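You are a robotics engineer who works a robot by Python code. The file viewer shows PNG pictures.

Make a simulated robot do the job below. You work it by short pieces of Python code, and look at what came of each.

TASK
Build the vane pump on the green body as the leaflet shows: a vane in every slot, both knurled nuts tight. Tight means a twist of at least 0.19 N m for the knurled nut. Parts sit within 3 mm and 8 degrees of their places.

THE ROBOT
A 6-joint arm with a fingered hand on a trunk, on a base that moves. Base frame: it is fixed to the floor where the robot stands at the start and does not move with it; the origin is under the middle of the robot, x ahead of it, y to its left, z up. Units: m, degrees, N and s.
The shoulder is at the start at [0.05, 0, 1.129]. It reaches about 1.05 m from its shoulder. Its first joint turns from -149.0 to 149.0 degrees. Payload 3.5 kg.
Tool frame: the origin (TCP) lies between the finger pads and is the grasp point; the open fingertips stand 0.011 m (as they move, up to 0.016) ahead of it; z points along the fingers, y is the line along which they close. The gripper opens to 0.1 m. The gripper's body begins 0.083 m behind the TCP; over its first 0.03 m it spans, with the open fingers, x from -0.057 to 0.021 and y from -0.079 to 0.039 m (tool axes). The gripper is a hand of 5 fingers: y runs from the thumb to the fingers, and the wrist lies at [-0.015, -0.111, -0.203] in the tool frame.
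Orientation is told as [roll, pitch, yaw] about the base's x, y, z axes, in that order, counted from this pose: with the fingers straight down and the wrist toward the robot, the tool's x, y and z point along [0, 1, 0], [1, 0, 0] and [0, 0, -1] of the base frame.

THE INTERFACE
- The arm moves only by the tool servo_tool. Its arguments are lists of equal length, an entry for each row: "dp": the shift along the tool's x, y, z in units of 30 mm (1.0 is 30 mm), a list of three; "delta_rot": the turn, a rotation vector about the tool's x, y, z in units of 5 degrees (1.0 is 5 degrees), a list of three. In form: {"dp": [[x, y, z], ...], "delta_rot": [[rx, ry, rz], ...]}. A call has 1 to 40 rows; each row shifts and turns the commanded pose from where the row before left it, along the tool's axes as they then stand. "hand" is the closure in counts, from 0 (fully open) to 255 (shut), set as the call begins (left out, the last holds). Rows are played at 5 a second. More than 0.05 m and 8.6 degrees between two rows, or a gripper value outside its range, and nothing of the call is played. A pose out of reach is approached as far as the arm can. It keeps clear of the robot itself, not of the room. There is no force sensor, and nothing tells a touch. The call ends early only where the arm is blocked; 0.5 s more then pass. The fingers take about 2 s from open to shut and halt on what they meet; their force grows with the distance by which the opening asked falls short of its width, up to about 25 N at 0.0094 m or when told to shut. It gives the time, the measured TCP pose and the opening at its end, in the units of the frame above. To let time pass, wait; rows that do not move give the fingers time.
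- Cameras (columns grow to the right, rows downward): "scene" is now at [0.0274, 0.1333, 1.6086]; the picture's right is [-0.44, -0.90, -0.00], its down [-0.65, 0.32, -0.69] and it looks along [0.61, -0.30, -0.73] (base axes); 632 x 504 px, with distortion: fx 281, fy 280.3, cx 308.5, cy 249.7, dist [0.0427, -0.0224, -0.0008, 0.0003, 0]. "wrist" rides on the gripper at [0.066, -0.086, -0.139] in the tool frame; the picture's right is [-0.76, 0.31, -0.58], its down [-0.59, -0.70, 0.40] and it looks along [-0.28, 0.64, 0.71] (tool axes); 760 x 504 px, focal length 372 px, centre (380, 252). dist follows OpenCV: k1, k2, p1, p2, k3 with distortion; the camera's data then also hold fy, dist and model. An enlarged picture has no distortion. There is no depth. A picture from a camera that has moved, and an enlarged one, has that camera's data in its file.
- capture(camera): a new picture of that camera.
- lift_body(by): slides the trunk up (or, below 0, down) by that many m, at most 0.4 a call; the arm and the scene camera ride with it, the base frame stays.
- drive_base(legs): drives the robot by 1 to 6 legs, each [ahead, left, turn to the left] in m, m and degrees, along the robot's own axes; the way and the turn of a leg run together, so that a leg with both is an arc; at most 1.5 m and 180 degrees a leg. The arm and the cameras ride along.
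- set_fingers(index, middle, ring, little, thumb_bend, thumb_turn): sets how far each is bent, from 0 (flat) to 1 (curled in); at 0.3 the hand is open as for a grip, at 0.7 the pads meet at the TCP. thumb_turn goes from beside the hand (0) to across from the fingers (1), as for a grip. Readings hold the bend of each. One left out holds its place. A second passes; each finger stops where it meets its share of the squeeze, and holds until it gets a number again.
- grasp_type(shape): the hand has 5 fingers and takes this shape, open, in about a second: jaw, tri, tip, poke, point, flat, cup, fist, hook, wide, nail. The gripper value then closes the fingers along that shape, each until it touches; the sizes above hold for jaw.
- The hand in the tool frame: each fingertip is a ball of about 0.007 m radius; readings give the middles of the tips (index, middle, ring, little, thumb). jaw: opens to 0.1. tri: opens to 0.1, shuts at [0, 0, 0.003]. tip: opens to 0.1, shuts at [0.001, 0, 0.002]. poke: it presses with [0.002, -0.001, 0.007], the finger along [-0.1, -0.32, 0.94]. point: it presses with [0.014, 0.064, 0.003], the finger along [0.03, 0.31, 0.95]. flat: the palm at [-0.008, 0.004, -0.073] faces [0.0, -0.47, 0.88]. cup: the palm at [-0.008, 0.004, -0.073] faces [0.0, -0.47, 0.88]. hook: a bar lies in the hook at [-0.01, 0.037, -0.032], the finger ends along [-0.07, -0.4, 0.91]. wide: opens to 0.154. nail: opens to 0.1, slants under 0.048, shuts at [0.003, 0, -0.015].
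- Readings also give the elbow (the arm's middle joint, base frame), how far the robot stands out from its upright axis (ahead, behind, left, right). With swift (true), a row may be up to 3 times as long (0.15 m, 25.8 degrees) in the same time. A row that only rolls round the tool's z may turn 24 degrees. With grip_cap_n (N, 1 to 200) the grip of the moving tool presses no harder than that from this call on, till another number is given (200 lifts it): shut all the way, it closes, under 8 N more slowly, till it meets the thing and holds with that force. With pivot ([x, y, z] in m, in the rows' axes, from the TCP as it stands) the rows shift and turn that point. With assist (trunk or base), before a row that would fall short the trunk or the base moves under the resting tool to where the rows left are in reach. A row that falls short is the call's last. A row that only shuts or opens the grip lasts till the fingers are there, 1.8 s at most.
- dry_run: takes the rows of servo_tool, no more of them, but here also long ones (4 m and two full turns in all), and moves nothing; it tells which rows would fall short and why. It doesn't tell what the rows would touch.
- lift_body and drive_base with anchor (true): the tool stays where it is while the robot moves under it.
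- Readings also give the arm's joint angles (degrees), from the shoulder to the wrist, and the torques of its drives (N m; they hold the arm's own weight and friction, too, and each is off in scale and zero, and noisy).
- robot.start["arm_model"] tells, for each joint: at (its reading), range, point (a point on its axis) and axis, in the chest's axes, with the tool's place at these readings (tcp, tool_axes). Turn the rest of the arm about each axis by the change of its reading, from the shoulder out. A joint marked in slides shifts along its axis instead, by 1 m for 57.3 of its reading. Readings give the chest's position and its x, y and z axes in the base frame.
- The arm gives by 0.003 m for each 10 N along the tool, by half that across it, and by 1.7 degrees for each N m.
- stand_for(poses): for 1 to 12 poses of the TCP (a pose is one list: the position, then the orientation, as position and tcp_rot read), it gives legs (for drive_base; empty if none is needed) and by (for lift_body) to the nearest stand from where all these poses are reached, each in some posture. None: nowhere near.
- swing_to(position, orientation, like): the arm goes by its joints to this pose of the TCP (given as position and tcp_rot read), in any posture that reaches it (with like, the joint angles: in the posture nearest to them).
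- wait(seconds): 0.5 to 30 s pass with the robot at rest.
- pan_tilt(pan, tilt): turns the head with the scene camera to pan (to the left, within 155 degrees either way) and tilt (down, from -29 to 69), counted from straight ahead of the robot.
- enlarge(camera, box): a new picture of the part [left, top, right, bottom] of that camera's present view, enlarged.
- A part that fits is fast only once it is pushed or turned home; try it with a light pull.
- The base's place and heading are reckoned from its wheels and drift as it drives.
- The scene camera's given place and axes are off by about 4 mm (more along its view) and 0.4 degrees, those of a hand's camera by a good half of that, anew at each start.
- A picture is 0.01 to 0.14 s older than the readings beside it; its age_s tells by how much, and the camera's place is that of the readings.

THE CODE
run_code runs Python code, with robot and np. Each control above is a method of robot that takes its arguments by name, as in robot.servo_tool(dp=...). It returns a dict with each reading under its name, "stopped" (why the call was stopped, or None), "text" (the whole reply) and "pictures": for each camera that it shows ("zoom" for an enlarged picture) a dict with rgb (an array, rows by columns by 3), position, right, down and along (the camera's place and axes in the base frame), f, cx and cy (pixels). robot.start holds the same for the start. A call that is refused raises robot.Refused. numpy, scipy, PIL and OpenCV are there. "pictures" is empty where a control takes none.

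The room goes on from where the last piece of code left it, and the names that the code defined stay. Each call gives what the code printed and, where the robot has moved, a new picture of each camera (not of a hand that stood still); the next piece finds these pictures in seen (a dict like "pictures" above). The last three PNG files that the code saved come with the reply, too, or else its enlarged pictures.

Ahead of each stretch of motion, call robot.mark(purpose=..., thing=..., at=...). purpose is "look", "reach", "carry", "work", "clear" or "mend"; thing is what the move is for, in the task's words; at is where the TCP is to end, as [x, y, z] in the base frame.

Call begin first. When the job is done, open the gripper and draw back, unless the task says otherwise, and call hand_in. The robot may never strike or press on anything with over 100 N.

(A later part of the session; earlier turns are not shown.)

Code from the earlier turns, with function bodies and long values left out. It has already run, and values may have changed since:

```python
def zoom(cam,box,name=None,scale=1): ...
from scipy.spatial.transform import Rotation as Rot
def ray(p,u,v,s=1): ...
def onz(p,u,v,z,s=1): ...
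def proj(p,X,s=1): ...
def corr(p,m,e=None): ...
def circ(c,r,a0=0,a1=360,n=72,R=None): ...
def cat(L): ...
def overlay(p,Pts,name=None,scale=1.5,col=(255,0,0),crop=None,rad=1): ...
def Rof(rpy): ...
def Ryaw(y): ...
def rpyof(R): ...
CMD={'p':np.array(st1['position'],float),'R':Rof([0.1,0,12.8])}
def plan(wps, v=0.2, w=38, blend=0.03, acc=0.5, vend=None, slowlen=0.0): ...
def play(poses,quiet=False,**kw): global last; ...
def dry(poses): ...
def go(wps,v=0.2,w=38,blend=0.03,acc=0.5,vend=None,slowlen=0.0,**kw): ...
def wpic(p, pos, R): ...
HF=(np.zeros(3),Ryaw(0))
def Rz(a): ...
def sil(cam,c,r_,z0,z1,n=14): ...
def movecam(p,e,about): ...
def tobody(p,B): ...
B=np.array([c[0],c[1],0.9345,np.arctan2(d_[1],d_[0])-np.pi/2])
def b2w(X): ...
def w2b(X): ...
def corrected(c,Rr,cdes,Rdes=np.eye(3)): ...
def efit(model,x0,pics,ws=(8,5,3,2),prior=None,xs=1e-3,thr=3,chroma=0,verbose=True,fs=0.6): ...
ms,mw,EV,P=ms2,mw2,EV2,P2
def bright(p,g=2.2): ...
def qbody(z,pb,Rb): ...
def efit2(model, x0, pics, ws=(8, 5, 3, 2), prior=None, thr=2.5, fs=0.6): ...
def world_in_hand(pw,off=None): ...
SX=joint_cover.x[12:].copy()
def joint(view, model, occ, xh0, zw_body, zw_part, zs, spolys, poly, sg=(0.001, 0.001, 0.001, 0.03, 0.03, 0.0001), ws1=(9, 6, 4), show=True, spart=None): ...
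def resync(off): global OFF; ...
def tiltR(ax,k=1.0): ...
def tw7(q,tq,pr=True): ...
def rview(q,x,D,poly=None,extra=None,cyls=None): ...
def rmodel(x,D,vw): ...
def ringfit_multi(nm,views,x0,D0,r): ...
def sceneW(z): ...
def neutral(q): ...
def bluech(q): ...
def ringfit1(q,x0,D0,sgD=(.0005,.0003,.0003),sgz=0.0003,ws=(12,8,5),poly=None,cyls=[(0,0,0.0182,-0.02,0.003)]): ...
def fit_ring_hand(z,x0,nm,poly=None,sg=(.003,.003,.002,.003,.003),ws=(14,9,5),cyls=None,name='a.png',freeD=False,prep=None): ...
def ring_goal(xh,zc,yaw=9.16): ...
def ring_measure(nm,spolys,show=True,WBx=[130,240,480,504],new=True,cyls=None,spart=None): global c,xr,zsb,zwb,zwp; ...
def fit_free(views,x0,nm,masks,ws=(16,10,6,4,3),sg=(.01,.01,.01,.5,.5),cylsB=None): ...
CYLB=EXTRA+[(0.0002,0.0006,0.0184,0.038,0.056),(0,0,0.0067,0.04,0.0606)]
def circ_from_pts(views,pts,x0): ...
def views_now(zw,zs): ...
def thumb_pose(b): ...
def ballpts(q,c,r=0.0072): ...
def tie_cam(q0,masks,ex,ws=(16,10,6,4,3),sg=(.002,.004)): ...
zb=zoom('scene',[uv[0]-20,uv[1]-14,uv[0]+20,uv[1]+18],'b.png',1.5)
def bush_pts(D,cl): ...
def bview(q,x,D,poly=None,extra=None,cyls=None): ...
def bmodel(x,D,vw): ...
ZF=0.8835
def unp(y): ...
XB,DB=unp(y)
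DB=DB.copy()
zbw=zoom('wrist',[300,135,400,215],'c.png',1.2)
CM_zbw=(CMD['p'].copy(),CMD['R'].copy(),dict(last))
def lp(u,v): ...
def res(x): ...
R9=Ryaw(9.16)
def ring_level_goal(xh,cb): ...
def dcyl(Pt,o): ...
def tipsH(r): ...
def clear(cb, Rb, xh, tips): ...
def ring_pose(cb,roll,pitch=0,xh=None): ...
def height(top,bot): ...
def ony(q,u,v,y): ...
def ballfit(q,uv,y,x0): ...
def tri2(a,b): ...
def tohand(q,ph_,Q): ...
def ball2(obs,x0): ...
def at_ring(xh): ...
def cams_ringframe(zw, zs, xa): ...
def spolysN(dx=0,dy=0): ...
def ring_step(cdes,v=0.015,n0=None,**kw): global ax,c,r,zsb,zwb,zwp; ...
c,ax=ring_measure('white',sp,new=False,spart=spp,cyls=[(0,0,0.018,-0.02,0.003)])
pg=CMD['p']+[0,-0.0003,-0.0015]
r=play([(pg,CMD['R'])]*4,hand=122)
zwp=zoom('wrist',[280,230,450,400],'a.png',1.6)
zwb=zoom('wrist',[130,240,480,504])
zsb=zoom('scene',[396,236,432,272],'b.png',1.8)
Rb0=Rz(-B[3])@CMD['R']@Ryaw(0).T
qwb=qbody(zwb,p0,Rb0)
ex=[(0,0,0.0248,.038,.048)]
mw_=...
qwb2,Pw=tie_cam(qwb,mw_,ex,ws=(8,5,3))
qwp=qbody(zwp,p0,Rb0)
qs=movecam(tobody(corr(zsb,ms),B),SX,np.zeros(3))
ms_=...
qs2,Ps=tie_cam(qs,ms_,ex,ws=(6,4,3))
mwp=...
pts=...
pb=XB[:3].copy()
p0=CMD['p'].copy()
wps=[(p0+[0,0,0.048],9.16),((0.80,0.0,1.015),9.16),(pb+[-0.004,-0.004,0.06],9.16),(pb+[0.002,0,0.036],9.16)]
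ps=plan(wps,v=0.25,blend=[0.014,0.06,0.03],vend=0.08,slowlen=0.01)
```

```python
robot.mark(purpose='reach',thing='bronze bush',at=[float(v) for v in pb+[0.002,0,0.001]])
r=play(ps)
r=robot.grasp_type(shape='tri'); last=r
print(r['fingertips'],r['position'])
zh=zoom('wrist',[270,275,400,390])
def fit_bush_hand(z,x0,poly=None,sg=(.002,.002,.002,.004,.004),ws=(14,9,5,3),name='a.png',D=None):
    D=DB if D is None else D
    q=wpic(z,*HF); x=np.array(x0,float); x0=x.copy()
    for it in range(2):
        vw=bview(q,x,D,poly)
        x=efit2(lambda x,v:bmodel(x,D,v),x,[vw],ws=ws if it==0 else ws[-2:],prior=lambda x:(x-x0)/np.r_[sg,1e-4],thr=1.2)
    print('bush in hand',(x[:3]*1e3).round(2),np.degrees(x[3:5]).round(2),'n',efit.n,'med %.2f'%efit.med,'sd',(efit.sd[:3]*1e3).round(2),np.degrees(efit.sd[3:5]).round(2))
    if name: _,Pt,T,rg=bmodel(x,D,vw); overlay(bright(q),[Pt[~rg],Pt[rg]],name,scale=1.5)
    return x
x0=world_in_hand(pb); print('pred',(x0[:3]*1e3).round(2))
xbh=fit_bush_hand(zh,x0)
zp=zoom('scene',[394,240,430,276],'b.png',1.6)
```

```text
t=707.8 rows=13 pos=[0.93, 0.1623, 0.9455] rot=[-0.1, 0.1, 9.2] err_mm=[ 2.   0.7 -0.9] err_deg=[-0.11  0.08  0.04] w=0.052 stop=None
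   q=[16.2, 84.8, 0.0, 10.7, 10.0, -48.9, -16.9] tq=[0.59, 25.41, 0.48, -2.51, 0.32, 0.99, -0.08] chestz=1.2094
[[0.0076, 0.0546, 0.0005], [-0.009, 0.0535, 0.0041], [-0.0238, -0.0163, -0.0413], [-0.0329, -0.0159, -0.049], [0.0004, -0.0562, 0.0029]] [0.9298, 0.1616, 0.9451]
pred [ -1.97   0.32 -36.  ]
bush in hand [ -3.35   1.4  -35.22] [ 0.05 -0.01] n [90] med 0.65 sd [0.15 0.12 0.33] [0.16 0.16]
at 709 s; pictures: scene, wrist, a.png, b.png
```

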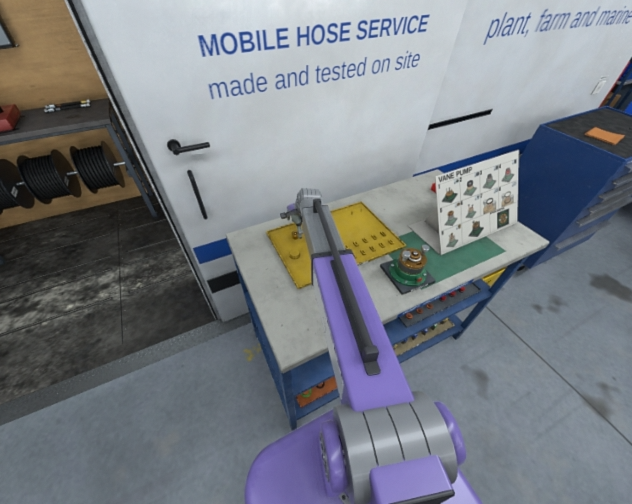

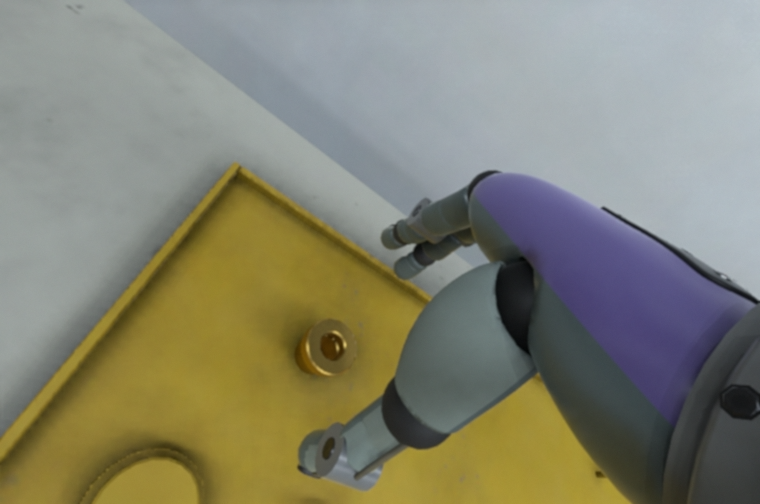

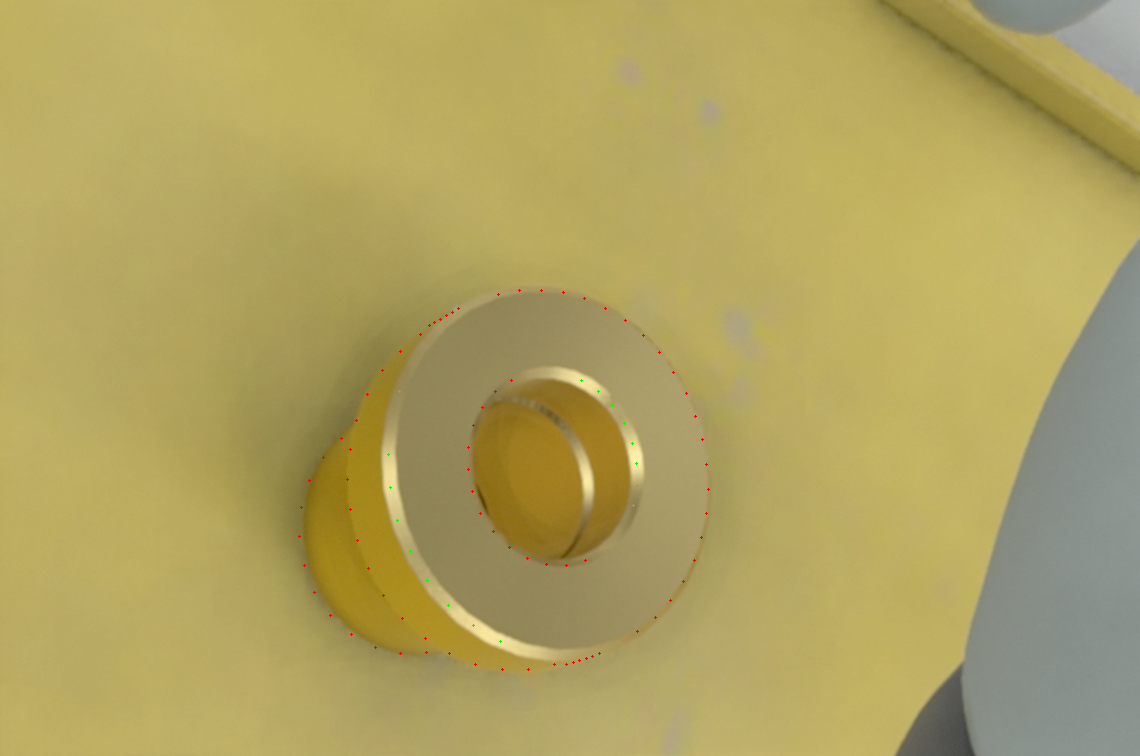

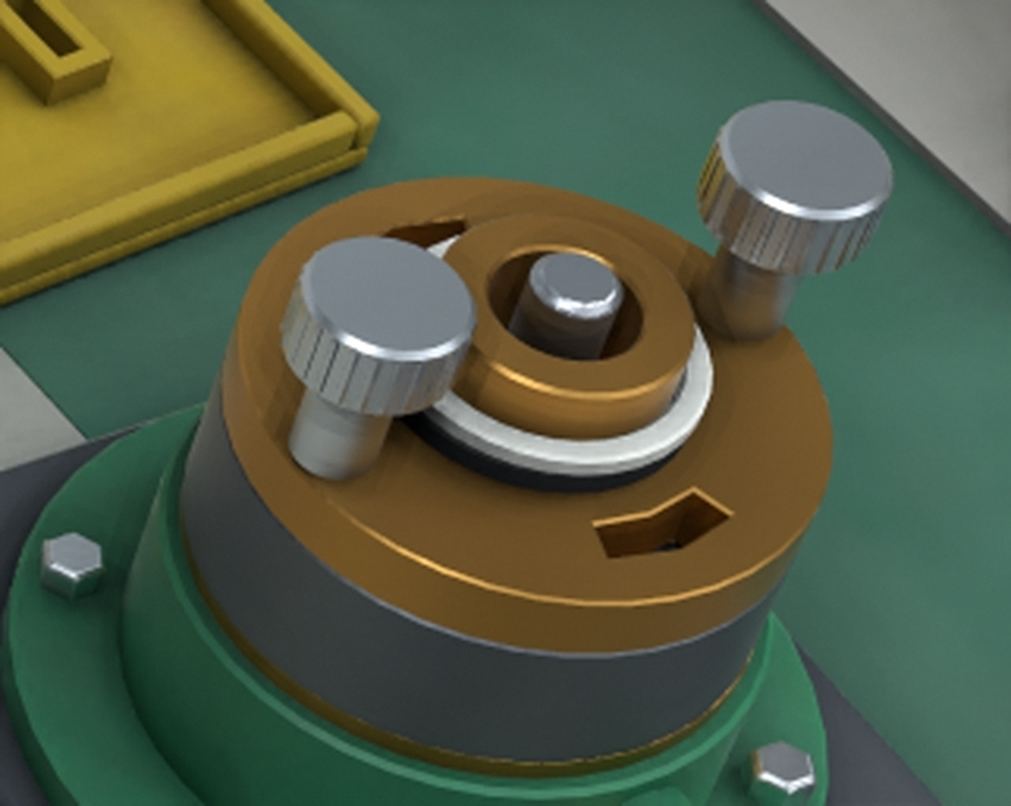

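```python
def rim(cl,r_,z_,ch,sr,sz,a0,a1,n):
    # silhouette of a chamfered edge (corner at r_,z_; sr=+1 outer,-1 bore; sz=+1 top,-1 bottom)
    ph=np.radians(np.linspace(a0,a1,n)); er=np.c_[np.cos(ph),np.sin(ph),0*ph]; et=np.c_[-np.sin(ph),np.cos(ph),0*ph]
    v=cl-(r_*er+[0,0,z_]); vr=(v*er).sum(1); vz=v[:,2]; nr,nz=np.abs(vz),np.abs(vr)
    w=0.5+0.5*np.tanh((nr-nz)/np.hypot(nr,nz)*8)   # 1: side vertex, 0: face vertex
    return (r_-sr*ch*(1-w))[:,None]*er+np.outer(z_-sz*ch*w,[0,0,1.]),et
def bush_pts(D,cl):
    rf,hf,rs,H,ri,ch,cb=D; az=np.degrees(np.arctan2(cl[1],cl[0]))
    L=[(rim(cl,rf,0,ch,1,1,az+100,az+260,22),0),(circ([0,0,-ch/2],rf-ch/2,az-50,az+50,n=12),1),(rim(cl,rf,-hf,ch,1,-1,az-80,az+80,18),0),(sil(cl,[0,0],rf,-hf+.001,-.001,n=6),0),
       (sil(cl,[0,0],rs,-H+.0015,-hf-.002,n=12),0),(rim(cl,rs,-H,cb,1,-1,az-78,az+78,16),0),(rim(cl,ri,0,ch,-1,1,az-70,az+70,14),0),(circ([0,0,-ch/2],ri+ch/2,az+135,az+225,n=8),1)]
    Pt,T=cat([l[0] for l in L]); return Pt,T,np.concatenate([np.full(len(l[0][0]),bool(l[1])) for l in L])
qa=wpic(zh,*HF); qc=wpic(zbw,*HF); qsb=sceneW(zb)
Qc=CM_zbw[1]@Ryaw(0).T; xc0=Qc.T@(pb-CM_zbw[0])+[-0.001,0.0002,0.0018]
y0=np.r_[0.01484,0.0079,0.0105,0.0269,0.0073,0.0008,0.0010, xbh[:3], xc0, pb[:2]]
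def unp3(y,k):
    D_=y[:7]
    x=[np.r_[y[7:10],0,0,0],np.r_[y[10:13],0,0,0],np.r_[y[13:15],ZF+y[3],0,0,0]][k]; return x,D_
y=y0.copy(); qs3=[qa,qc,qsb]
# first place the second wrist view
x=np.r_[xc0,0,0,0]; vw=bview(qc,x,y[:7]); 
uvc=np.array([512,261])/1.2; pc=onz(qc,*uvc,xc0[2]); print(pc*1e3,xc0*1e3); y[10:13]=pc; y0[10:13]=pc
for ws in ((10,6,4),(3,2)):
    vws=[bview(qs3[k],*unp3(y,k)) for k in range(3)]
    y=efit2(lambda y,k:bmodel(*unp3(y,k),vws[k]),y,[0,1,2],ws=ws,prior=lambda y:(y-y0)/np.r_[[.001]*5,.0002,.0004,.003,.003,.0007,.003,.003,.0007,.003,.003],thr=1.0)
print((y*1e3).round(2),efit.n,efit.med)
for k,nm in ((0,'a.png'),(1,'b.png')):
    _,Pt,T,rg=bmodel(*unp3(y,k),vws[k]); overlay(bright(qs3[k]),[Pt[~rg],Pt[rg]],nm,scale=1.5)
```

```text
[84.0378 43.5932 -5.3907] [82.9661 43.6605 -5.3907]
[ 14.91   7.72  10.69  26.7    7.36   0.56   1.05  -3.12   1.26 -35.5   83.94  43.41  -5.2  926.16 161.45] [91, 105, 106] 0.28227282561139133
at 709 s; pictures: a.png, b.png
```

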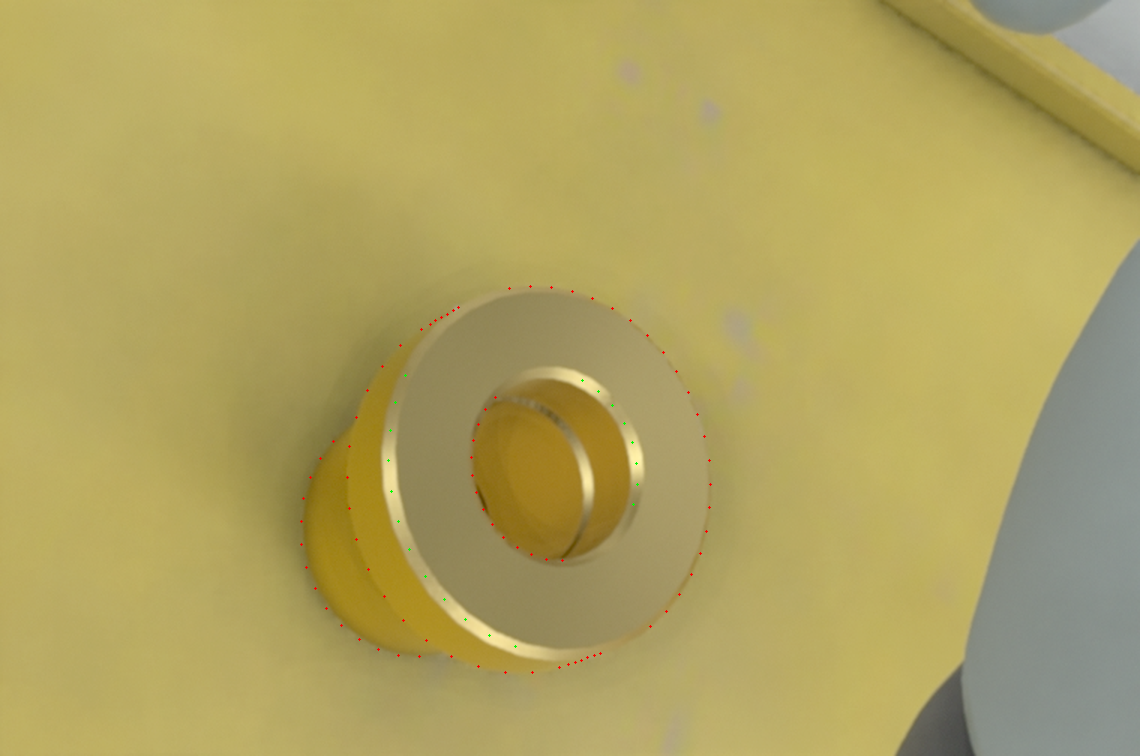

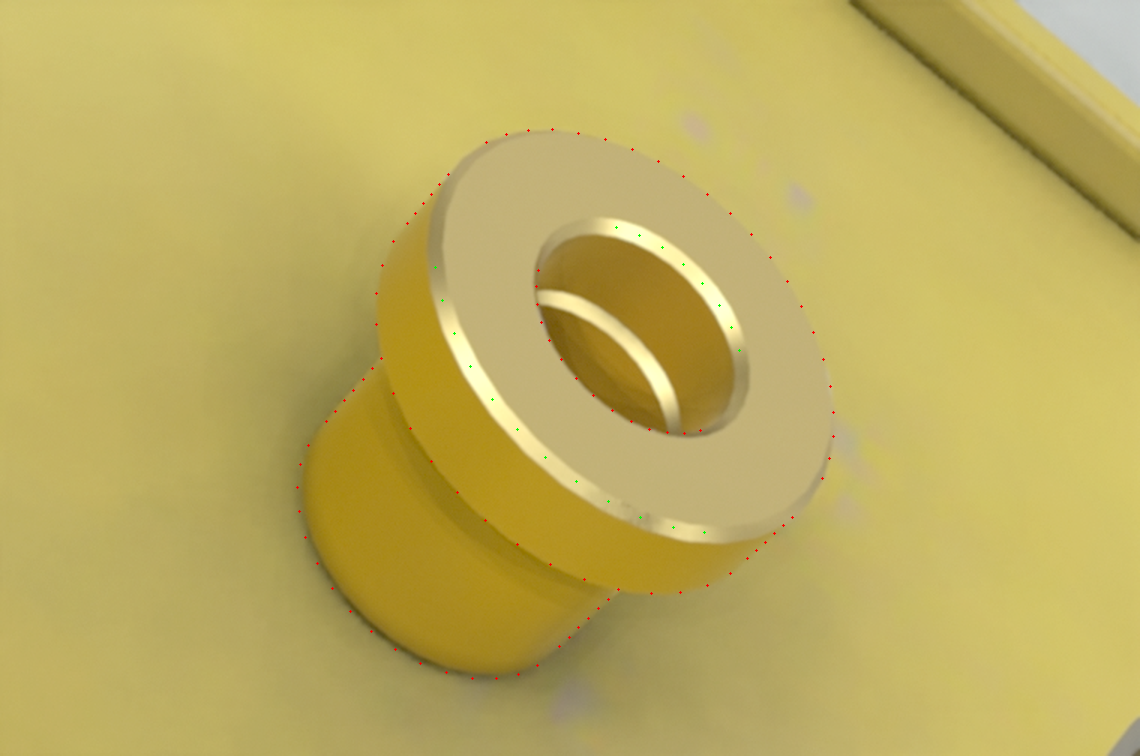

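```python
DB=y[:7].copy(); DB[6]=0.0013; xbh=np.r_[y[7:10],0,0,0]
Q=CMD['R']@Ryaw(0).T
pg=CMD['p']+Q@(xbh[:3]-np.array([-0.0018,0,-0.0014]))
robot.mark(purpose='reach',thing='bronze bush',at=[float(v) for v in pg])
ps=plan([(pg,9.16)],v=0.04,acc=0.12); print(len(ps))
r=play(ps,hand=150,grip_cap_n=12)
print(r['fingertips'],r['grip_width'])
ZB=[305,275,425,385]
zh=zoom('wrist',ZB)
POLYB=np.array([[470,165],[400,215],[357,270],[360,293],[383,293],[388,307],[408,307],[425,296],[400,345],[392,372],[372,368],[345,364],[325,380],[318,440],[400,504],[760,504],[760,290]],np.float32)
xbh=fit_bush_hand(zh,np.r_[-0.0018,0,-0.0014,0,0,0],POLYB)
```

```text
6
t=710.5 rows=6 pos=[0.9269, 0.1614, 0.9101] rot=[-0.1, 0.1, 9.2] err_mm=[ 0.4 -1.2 -2.2] err_deg=[-0.11  0.08  0.04] w=0.044 stop=None
   q=[16.2, 81.8, 0.0, 10.7, 10.5, -46.0, -17.6] tq=[-0.29, 25.88, 0.31, -3.94, 0.21, 0.97, -0.02] chestz=1.2094
[[0.0093, 0.0281, 0.0037], [-0.0088, 0.0269, 0.0039], [-0.0238, -0.0163, -0.0413], [-0.0329, -0.0159, -0.049], [-0.0007, -0.0312, 0.0029]] 0.044
bush in hand [-0.14 -0.18 -1.31] [-0.02 -0.19] n [97] med 0.46 sd [0.11 0.09 0.19] [0.13 0.12]
at 710 s; pictures: scene, wrist, a.png
```

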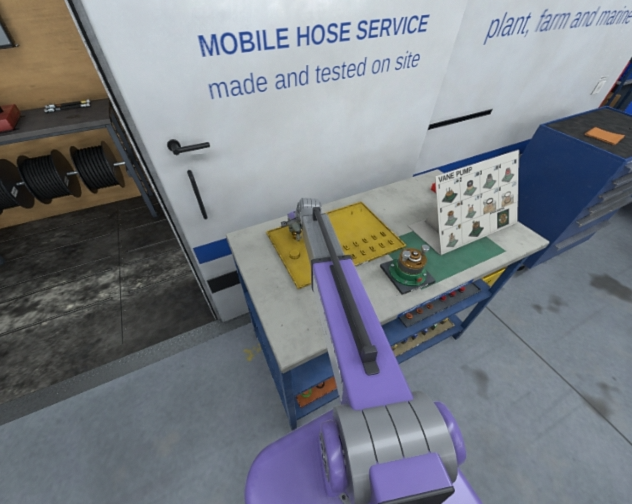

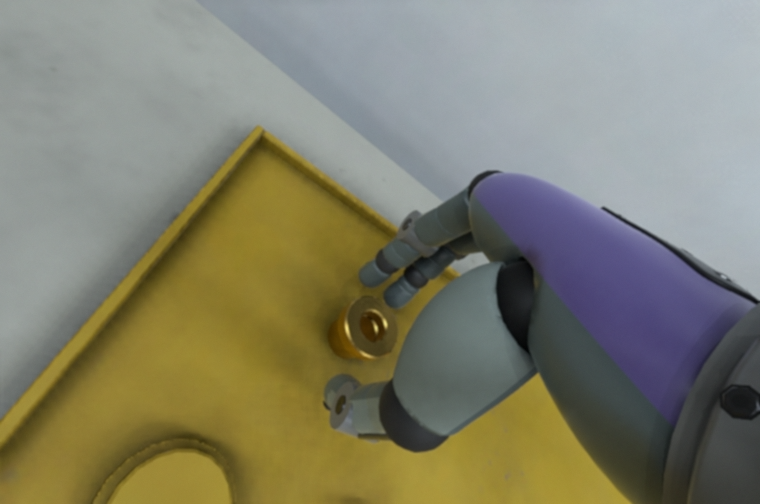

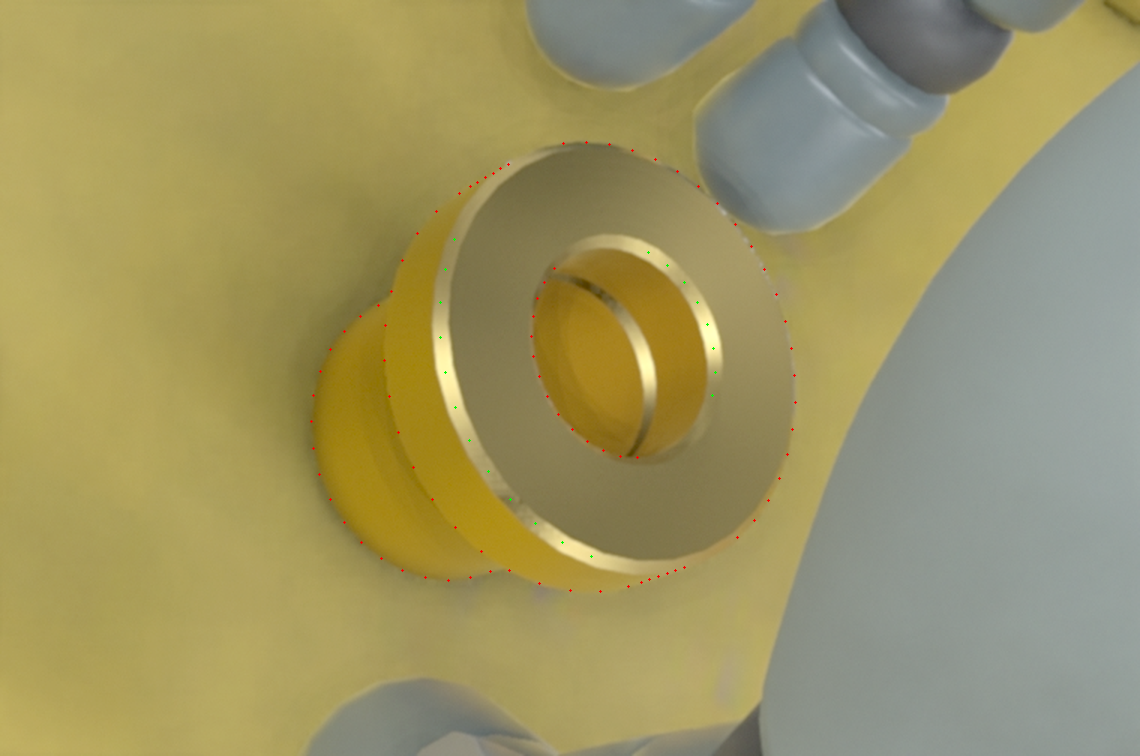

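```python
pg=CMD['p']+Q@np.array([0.001,-0.0001,0])
robot.mark(purpose='reach',thing='bronze bush',at=[float(v) for v in pg])
r=play([(pg,CMD['R'])]*6,hand=212,grip_cap_n=10)
print(r['fingertips'],r['grip_width']); tw7(r['joint angles'],r['joint torques'])
zh=zoom('wrist',ZB)
POLYB=np.array([[470,165],[400,215],[357,275],[358,299],[378,299],[392,313],[410,313],[425,296],[400,345],[392,372],[378,358],[358,351],[340,358],[325,380],[318,440],[400,504],[760,504],[760,290]],np.float32)
xbh=fit_bush_hand(zh,np.r_[-0.0013,0,-0.0014,0,0,0],POLYB,sg=(.002,.002,.002,.05,.05))
```

```text
t=712.2 rows=6 pos=[0.9274, 0.1619, 0.9088] rot=[-0.1, 0.1, 9.2] err_mm=[-0.1 -0.8 -3.5] err_deg=[-0.11  0.08  0.04] w=0.0254 stop=None
   q=[16.2, 81.7, 0.0, 10.8, 10.5, -45.9, -17.6] tq=[0.3, 26.52, 0.71, -4.27, 0.26, 1.03, -0.08] chestz=1.2094
[[0.0083, 0.0188, 0.0039], [-0.0093, 0.0179, 0.0036], [-0.0233, -0.0188, -0.0481], [-0.0301, -0.0184, -0.0579], [-0.0005, -0.0185, 0.0023]] 0.0254
   F tool [-0.4 -0.1 -1.1] d7 -0.06 twist(j7) -0.09 Mz -0.14
bush in hand [0.25 0.67 0.02] [-0.8   0.38] n [75] med 0.42 sd [0.12 0.1  0.21] [0.17 0.2 ]
at 712 s; pictures: scene, wrist, a.png
```

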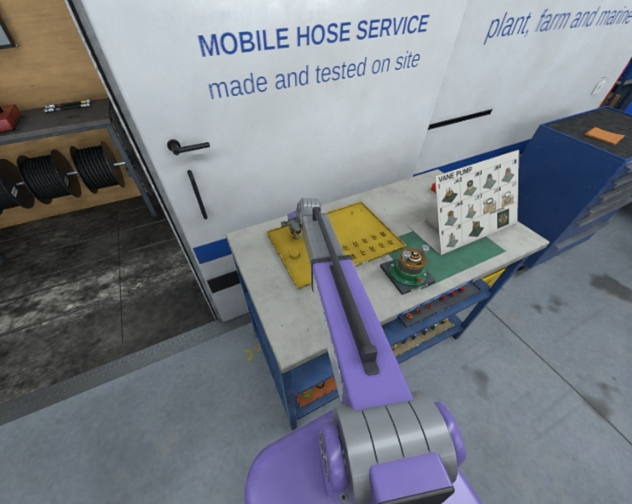

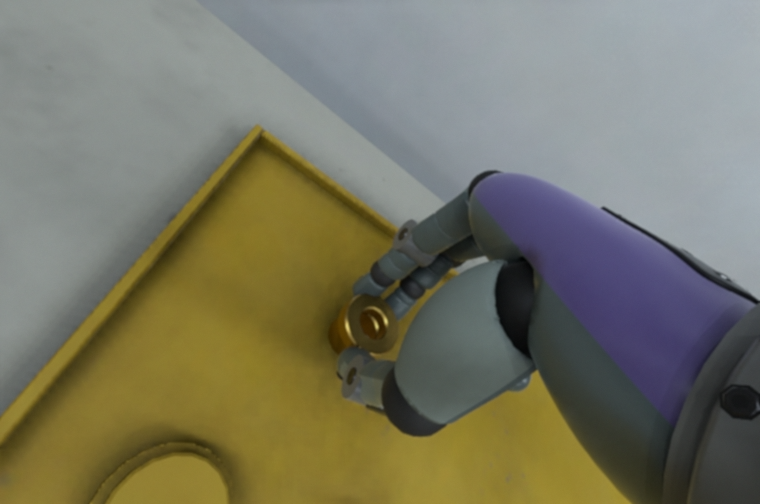

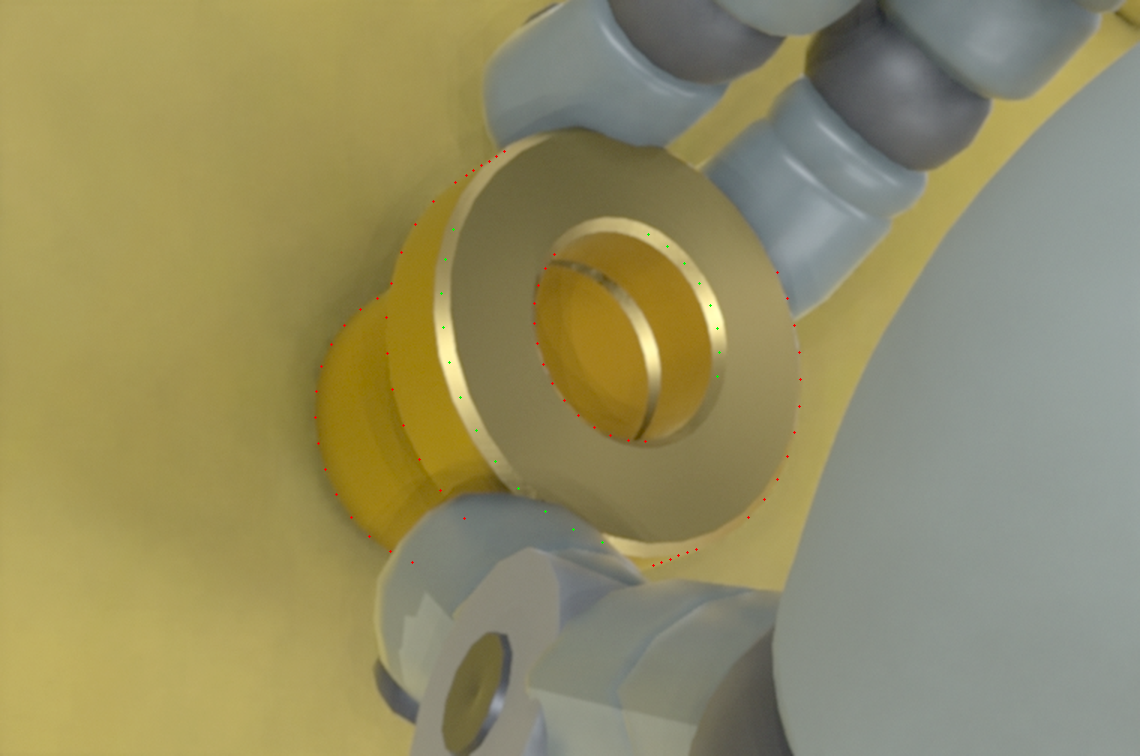

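```python
POLYB=np.array([[470,165],[400,215],[357,275],[358,299],[378,299],[392,313],[410,313],[425,296],[400,345],[392,372],[380,353],[362,345],[345,350],[335,365],[325,380],[318,440],[400,504],[760,504],[760,290]],np.float32)
pg=CMD['p']+[0,0,0.02]
robot.mark(purpose='carry',thing='bronze bush',at=[float(v) for v in pg])
r=go([(pg,9.16)],v=0.04,acc=0.12)
print(r['fingertips'],r['grip_width'])
zh=zoom('wrist',ZB)
xbh=fit_bush_hand(zh,xbh,POLYB,sg=(.002,.002,.002,.05,.05))
```

```text
t=713.6 rows=4 pos=[0.9269, 0.1609, 0.931] rot=[-0.1, 0.1, 9.2] err_mm=[-0.6 -1.8 -1.3] err_deg=[-0.11  0.08  0.04] w=0.0235 stop=None
   q=[16.2, 83.5, 0.0, 10.6, 10.2, -47.7, -17.2] tq=[0.45, 26.4, 0.06, -3.23, 0.27, 1.05, -0.03] chestz=1.2094
[[0.0095, 0.0183, 0.0038], [-0.0087, 0.0175, 0.0024], [-0.0235, -0.0189, -0.0547], [-0.0313, -0.0172, -0.063], [-0.0005, -0.0185, 0.0023]] 0.0235
bush in hand [ 0.21  0.97 -0.49] [-1.94  1.01] n [70] med 0.31 sd [0.11 0.09 0.19] [0.14 0.17]
at 714 s; pictures: scene, wrist, a.png
```

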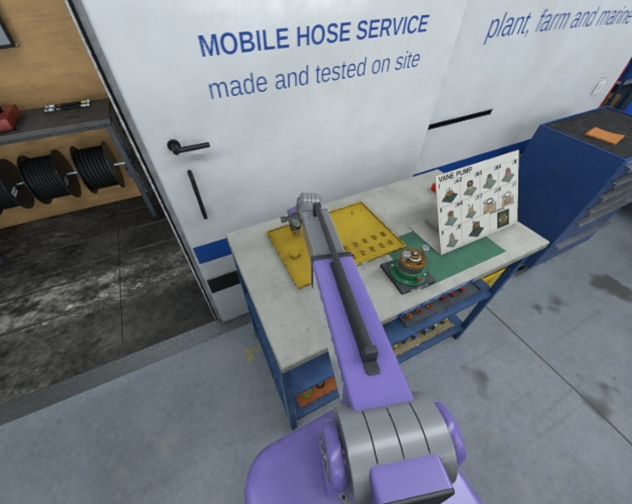

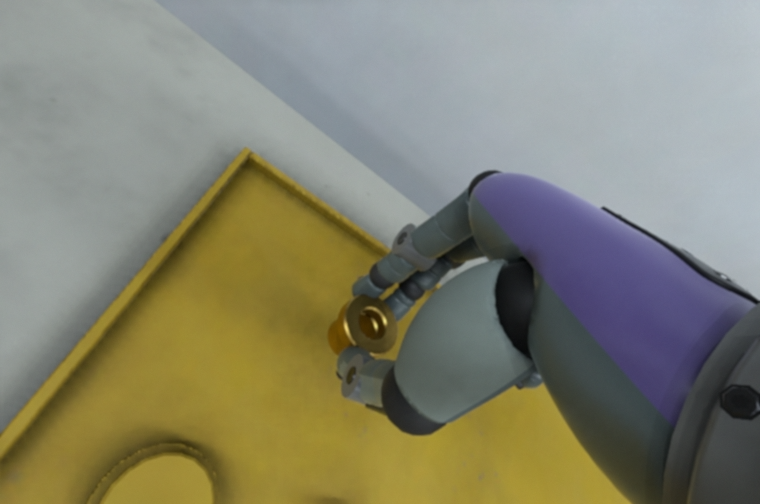

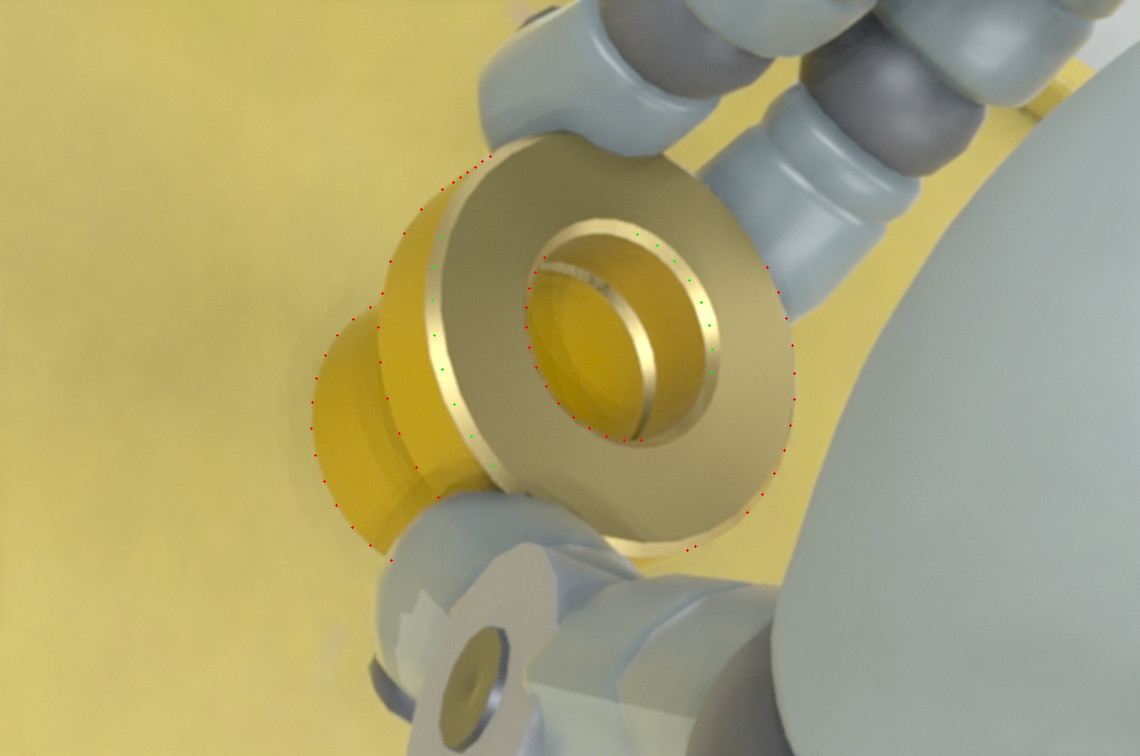

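```python
xr=xbh.copy()
g=ring_pose([0.0001,0.0007,0.0935],1.9,-1.3); p=g[0]; p0=CMD['p'].copy()
Rmid=Rof((np.array(rpyof(CMD['R']))*0.3+np.array(rpyof(g[1]))*0.7))
ps=plan([(p0+[-0.02,-0.025,0.05],CMD['R']),(b2w([0.075,0.03,0.110]),Rmid),(p+[0.002,0.001,0.014],g[1]),g],v=0.19,acc=0.3,blend=[0.03,0.035,0.01],vend=0.03,slowlen=0.008)
print(len(ps),dry(ps)[:22])
for a,_ in ps: print((w2b(a)*1e3).round(0),end=' ')
```

```text
17 every row is in reach

[325. 307.   5.] [317. 300.  21.] [302. 286.  44.] [278. 259.  55.] [253. 231.  62.] [229. 203.  69.] [204. 175.  75.] [179. 147.  82.] [154. 119.  89.] [129.  91.  95.] [105.  63. 102.] [ 78.  37. 108.] [ 46.  18. 109.] [ 18.   7. 108.] [  3.   1. 105.] [ 1. -0. 99.] [-0. -0. 94.]
at 714 s; pictures: scene, wrist
```

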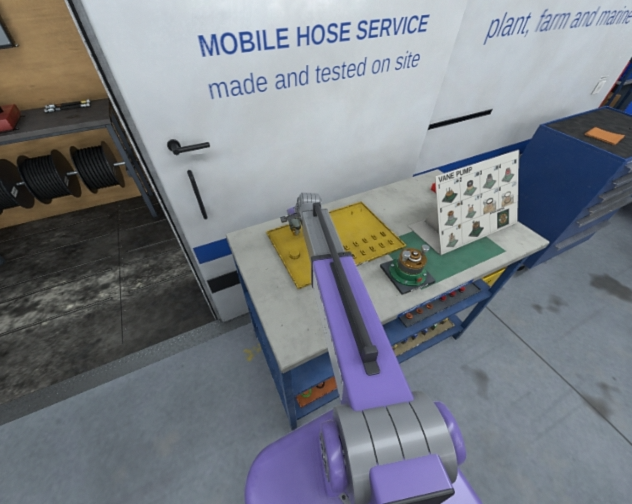

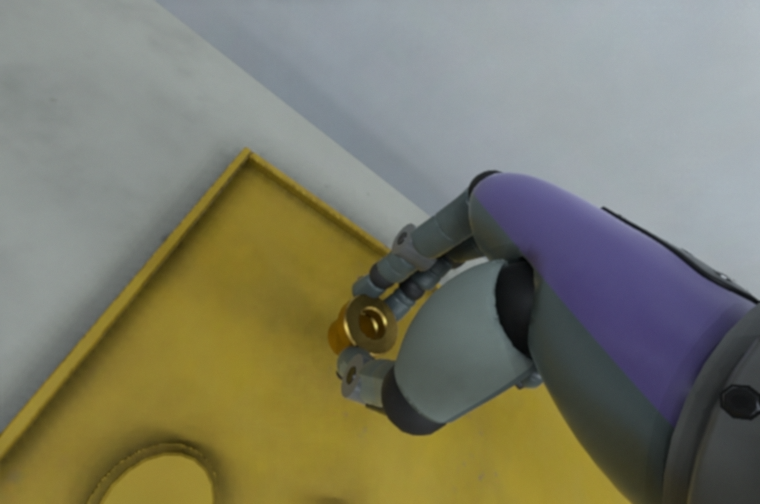

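```python
robot.mark(purpose='carry',thing='bronze bush',at=[float(v) for v in p])
r=play(ps)
print(r['fingertips'],r['grip_width'])
zwp=zoom('wrist',ZB); zwb=zoom('wrist',[130,240,480,504]); zsb=zoom('scene',[384,222,444,284],'b.png',1.8)
xr=fit_bush_hand(zwp,xr,POLYB,sg=(.002,.002,.002,.05,.05),ws=(10,6,4,3))
```

```text
t=718.2 rows=17 pos=[0.6526, -0.1955, 1.0244] rot=[1.7, -1.0, 9.3] err_mm=[-0.5  0.4 -3.4] err_deg=[-0.25  0.26  0.14] w=0.0212 stop=None
   q=[59.2, 91.7, 0.0, 4.5, 33.2, -72.3, -60.1] tq=[0.2, 22.52, 0.47, -0.17, 0.79, 0.54, 0.01] chestz=1.2093
[[0.0095, 0.0183, 0.0038], [-0.009, 0.017, 0.0037], [-0.0235, -0.0189, -0.0547], [-0.0319, -0.0173, -0.0625], [-0.0005, -0.0185, 0.0023]] 0.0212
bush in hand [-0.17  1.15 -0.59] [-0.04  1.27] n [68] med 0.38 sd [0.12 0.09 0.2 ] [0.17 0.18]
at 718 s; pictures: scene, wrist, b.png, a.png
```

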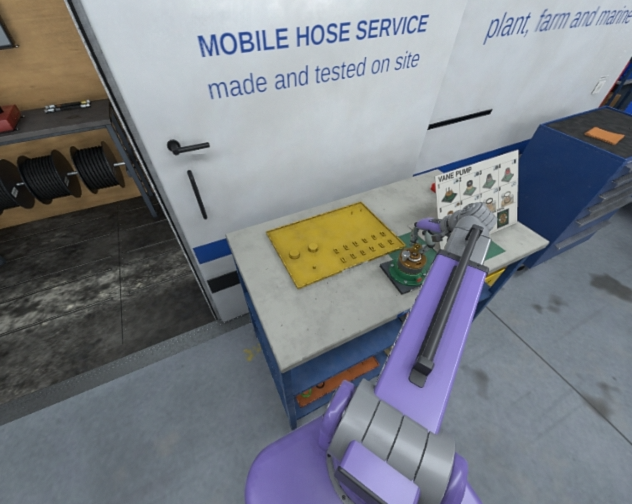

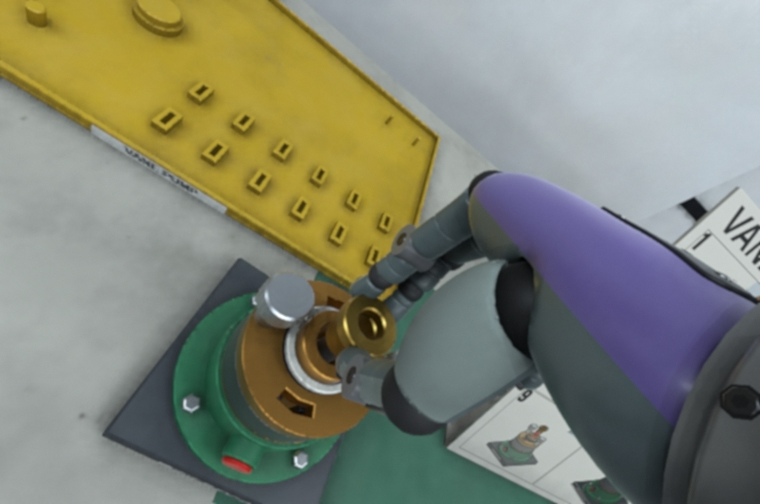

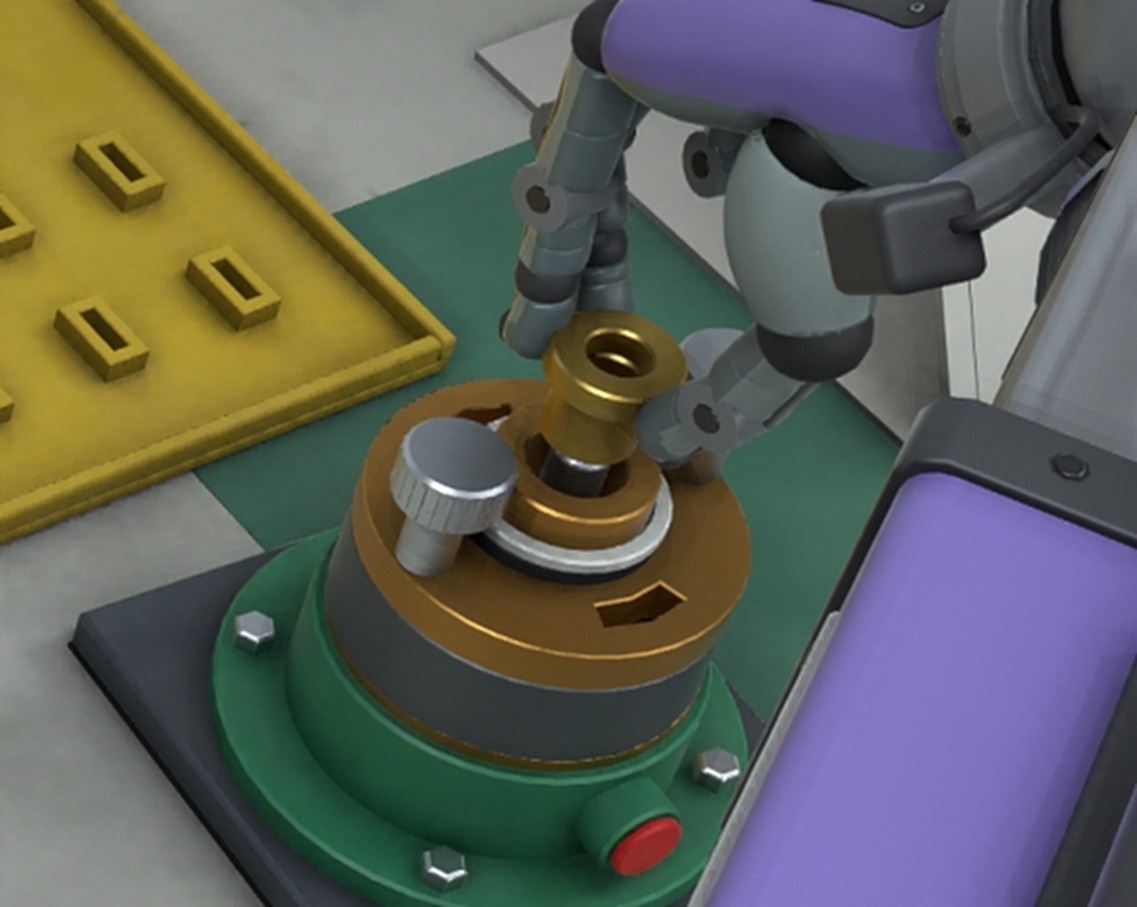

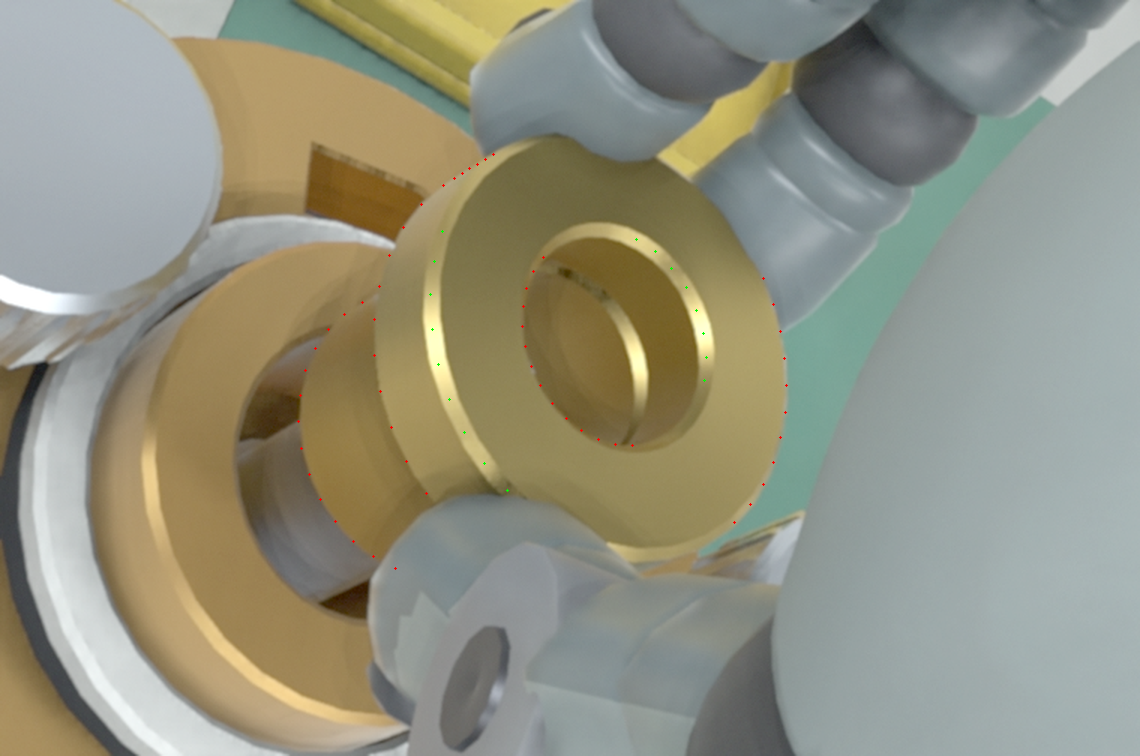

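```python
def spolysB(dx=0,dy=0):
    d=np.array([dx,dy])
    arm=(np.array([[920,395],[830,610],[680,907],[1137,1000],[1137,-100],[560,-100],[680,150],[720,290],[745,330],[700,372],[675,385],[645,395],[632,425],[640,462],[680,475],[740,455],[815,405]])+d)/1.8
    idx=(np.array([[560,-100],[505,180],[495,345],[520,365],[546,358],[550,335],[580,308],[640,318],[640,0]])+d)/1.8
    return [arm,idx]
def bush_measure(show=True,cz=None):
    global c,xr,foot,ax
    q=movecam(tobody(corr(zsb,ms),B),SX,np.zeros(3)); cg=w2b(CMD['p']+CMD['R']@Ryaw(0).T@xr[:3]); d=(proj(q,cg)-proj(q,np.array([0,0.0007,0.0935])))*1.8
    sp=spolysB(*d)
    bossc=[(0.0002,0.0006,0.0186,0.038,0.0555)]
    def V(q,x,poly,extra):
        vw=bview(q,x,DB,poly,extra); cl=vw[1]; Pt=bush_pts(DB,cl)[0]
        # hide what is inside the boss
        depth=cg[2]+Pt[:,2]; return vw[0],cl,vw[2]&(depth>0.058)
    occ=lambda c:[(c[0],c[1],0.0158,c[2]-0.008,c[2]),(c[0],c[1],0.0118,c[2]-0.027,c[2]),(0,0,0.0248,.038,.048)]
    c,xr=joint(V,lambda x,vw:bmodel(x,DB,vw),occ,xr,zwb,zwp,zsb,sp,POLYB,sg=(.001,.001,.001,.03,.03,1e-4),ws1=(9,6,4),show=show,spart=sp)
    ax=Rot.from_euler('xyz',c[3:]).as_matrix()[:,2]; foot=c[:3]-ax*DB[3]
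    print('top',(c[:3]*1e3).round(2),'foot',(foot*1e3).round(2),'lean',np.degrees(ax[:2]).round(2))
resync([0,0,-0.002])
bush_measure()
```

```text
n [166, 68, 159, 77] med 0.23 hand off [0.42 0.04 0.42] in hand [-0.21  1.14 -0.55] [-0.04  1.31 -0.  ]
top [ 0.1   0.84 91.84] foot [-0.06  1.54 65.15] lean [ 0.33 -1.5 ]
at 718 s; pictures: a.png, b.png
```

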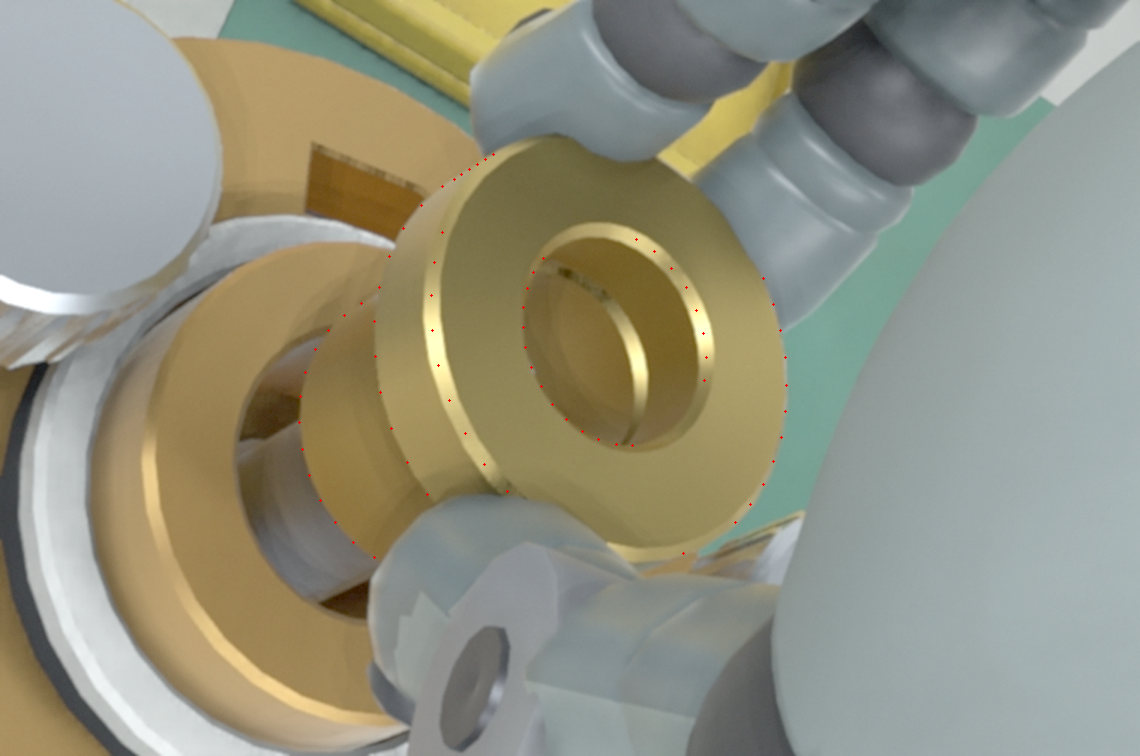

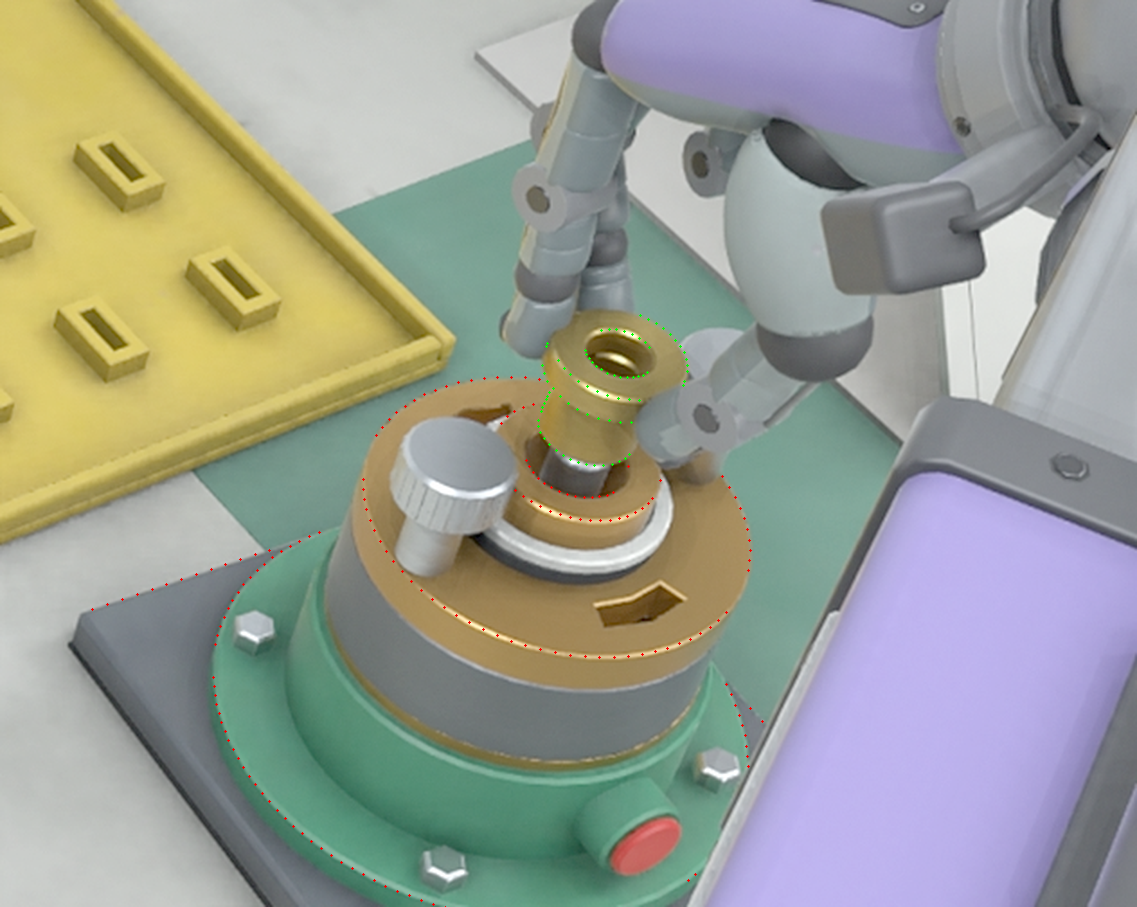

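```python
def bush_pics():
    global zwp,zwb,zsb
    zwp=zoom('wrist',ZB); zwb=zoom('wrist',[130,240,480,504]); zsb=zoom('scene',[384,222,444,284])
resync(joint.off)
g1=corrected(c[:3],tiltR(ax,1.0),[0.0001,0.0003,0.0625+DB[3]]); g2=corrected(c[:3],tiltR(ax,1.0),[0.0001,0.0003,0.0582+DB[3]])
robot.mark(purpose='carry',thing='bronze bush',at=[float(v) for v in g2[0]])
r=go([g1,g2],v=0.009,w=6,acc=0.05,blend=0.001); tw7(r['joint angles'],r['joint torques']); print(r['grip_width'])
bush_pics(); bush_measure()
```

```text
t=719.7 rows=5 pos=[0.6538, -0.1982, 1.0196] rot=[0.2, -1.5, 9.3] err_mm=[ 0.2 -1.8  0.3] err_deg=[-0.22  0.1   0.1 ] w=0.0218 stop=None
   q=[59.1, 91.0, 0.0, 4.2, 33.2, -70.5, -61.2] tq=[-0.05, 20.53, 0.56, 0.18, 0.68, 0.63, -0.02] chestz=1.2093
   F tool [0.1 0.6 2.3] d7 0.00 twist(j7) -0.01 Mz 0.06
0.0218
n [166, 64, 155, 79] med 0.25 hand off [-0.11 -0.68  0.88] in hand [-0.39  1.77 -0.56] [-2.37  0.37 -0.  ]
top [-0.3   0.28 85.77] foot [ 0.19 -0.75 59.09] lean [-1.05  2.19]
at 720 s; pictures: scene, wrist, a.png, b.png
```

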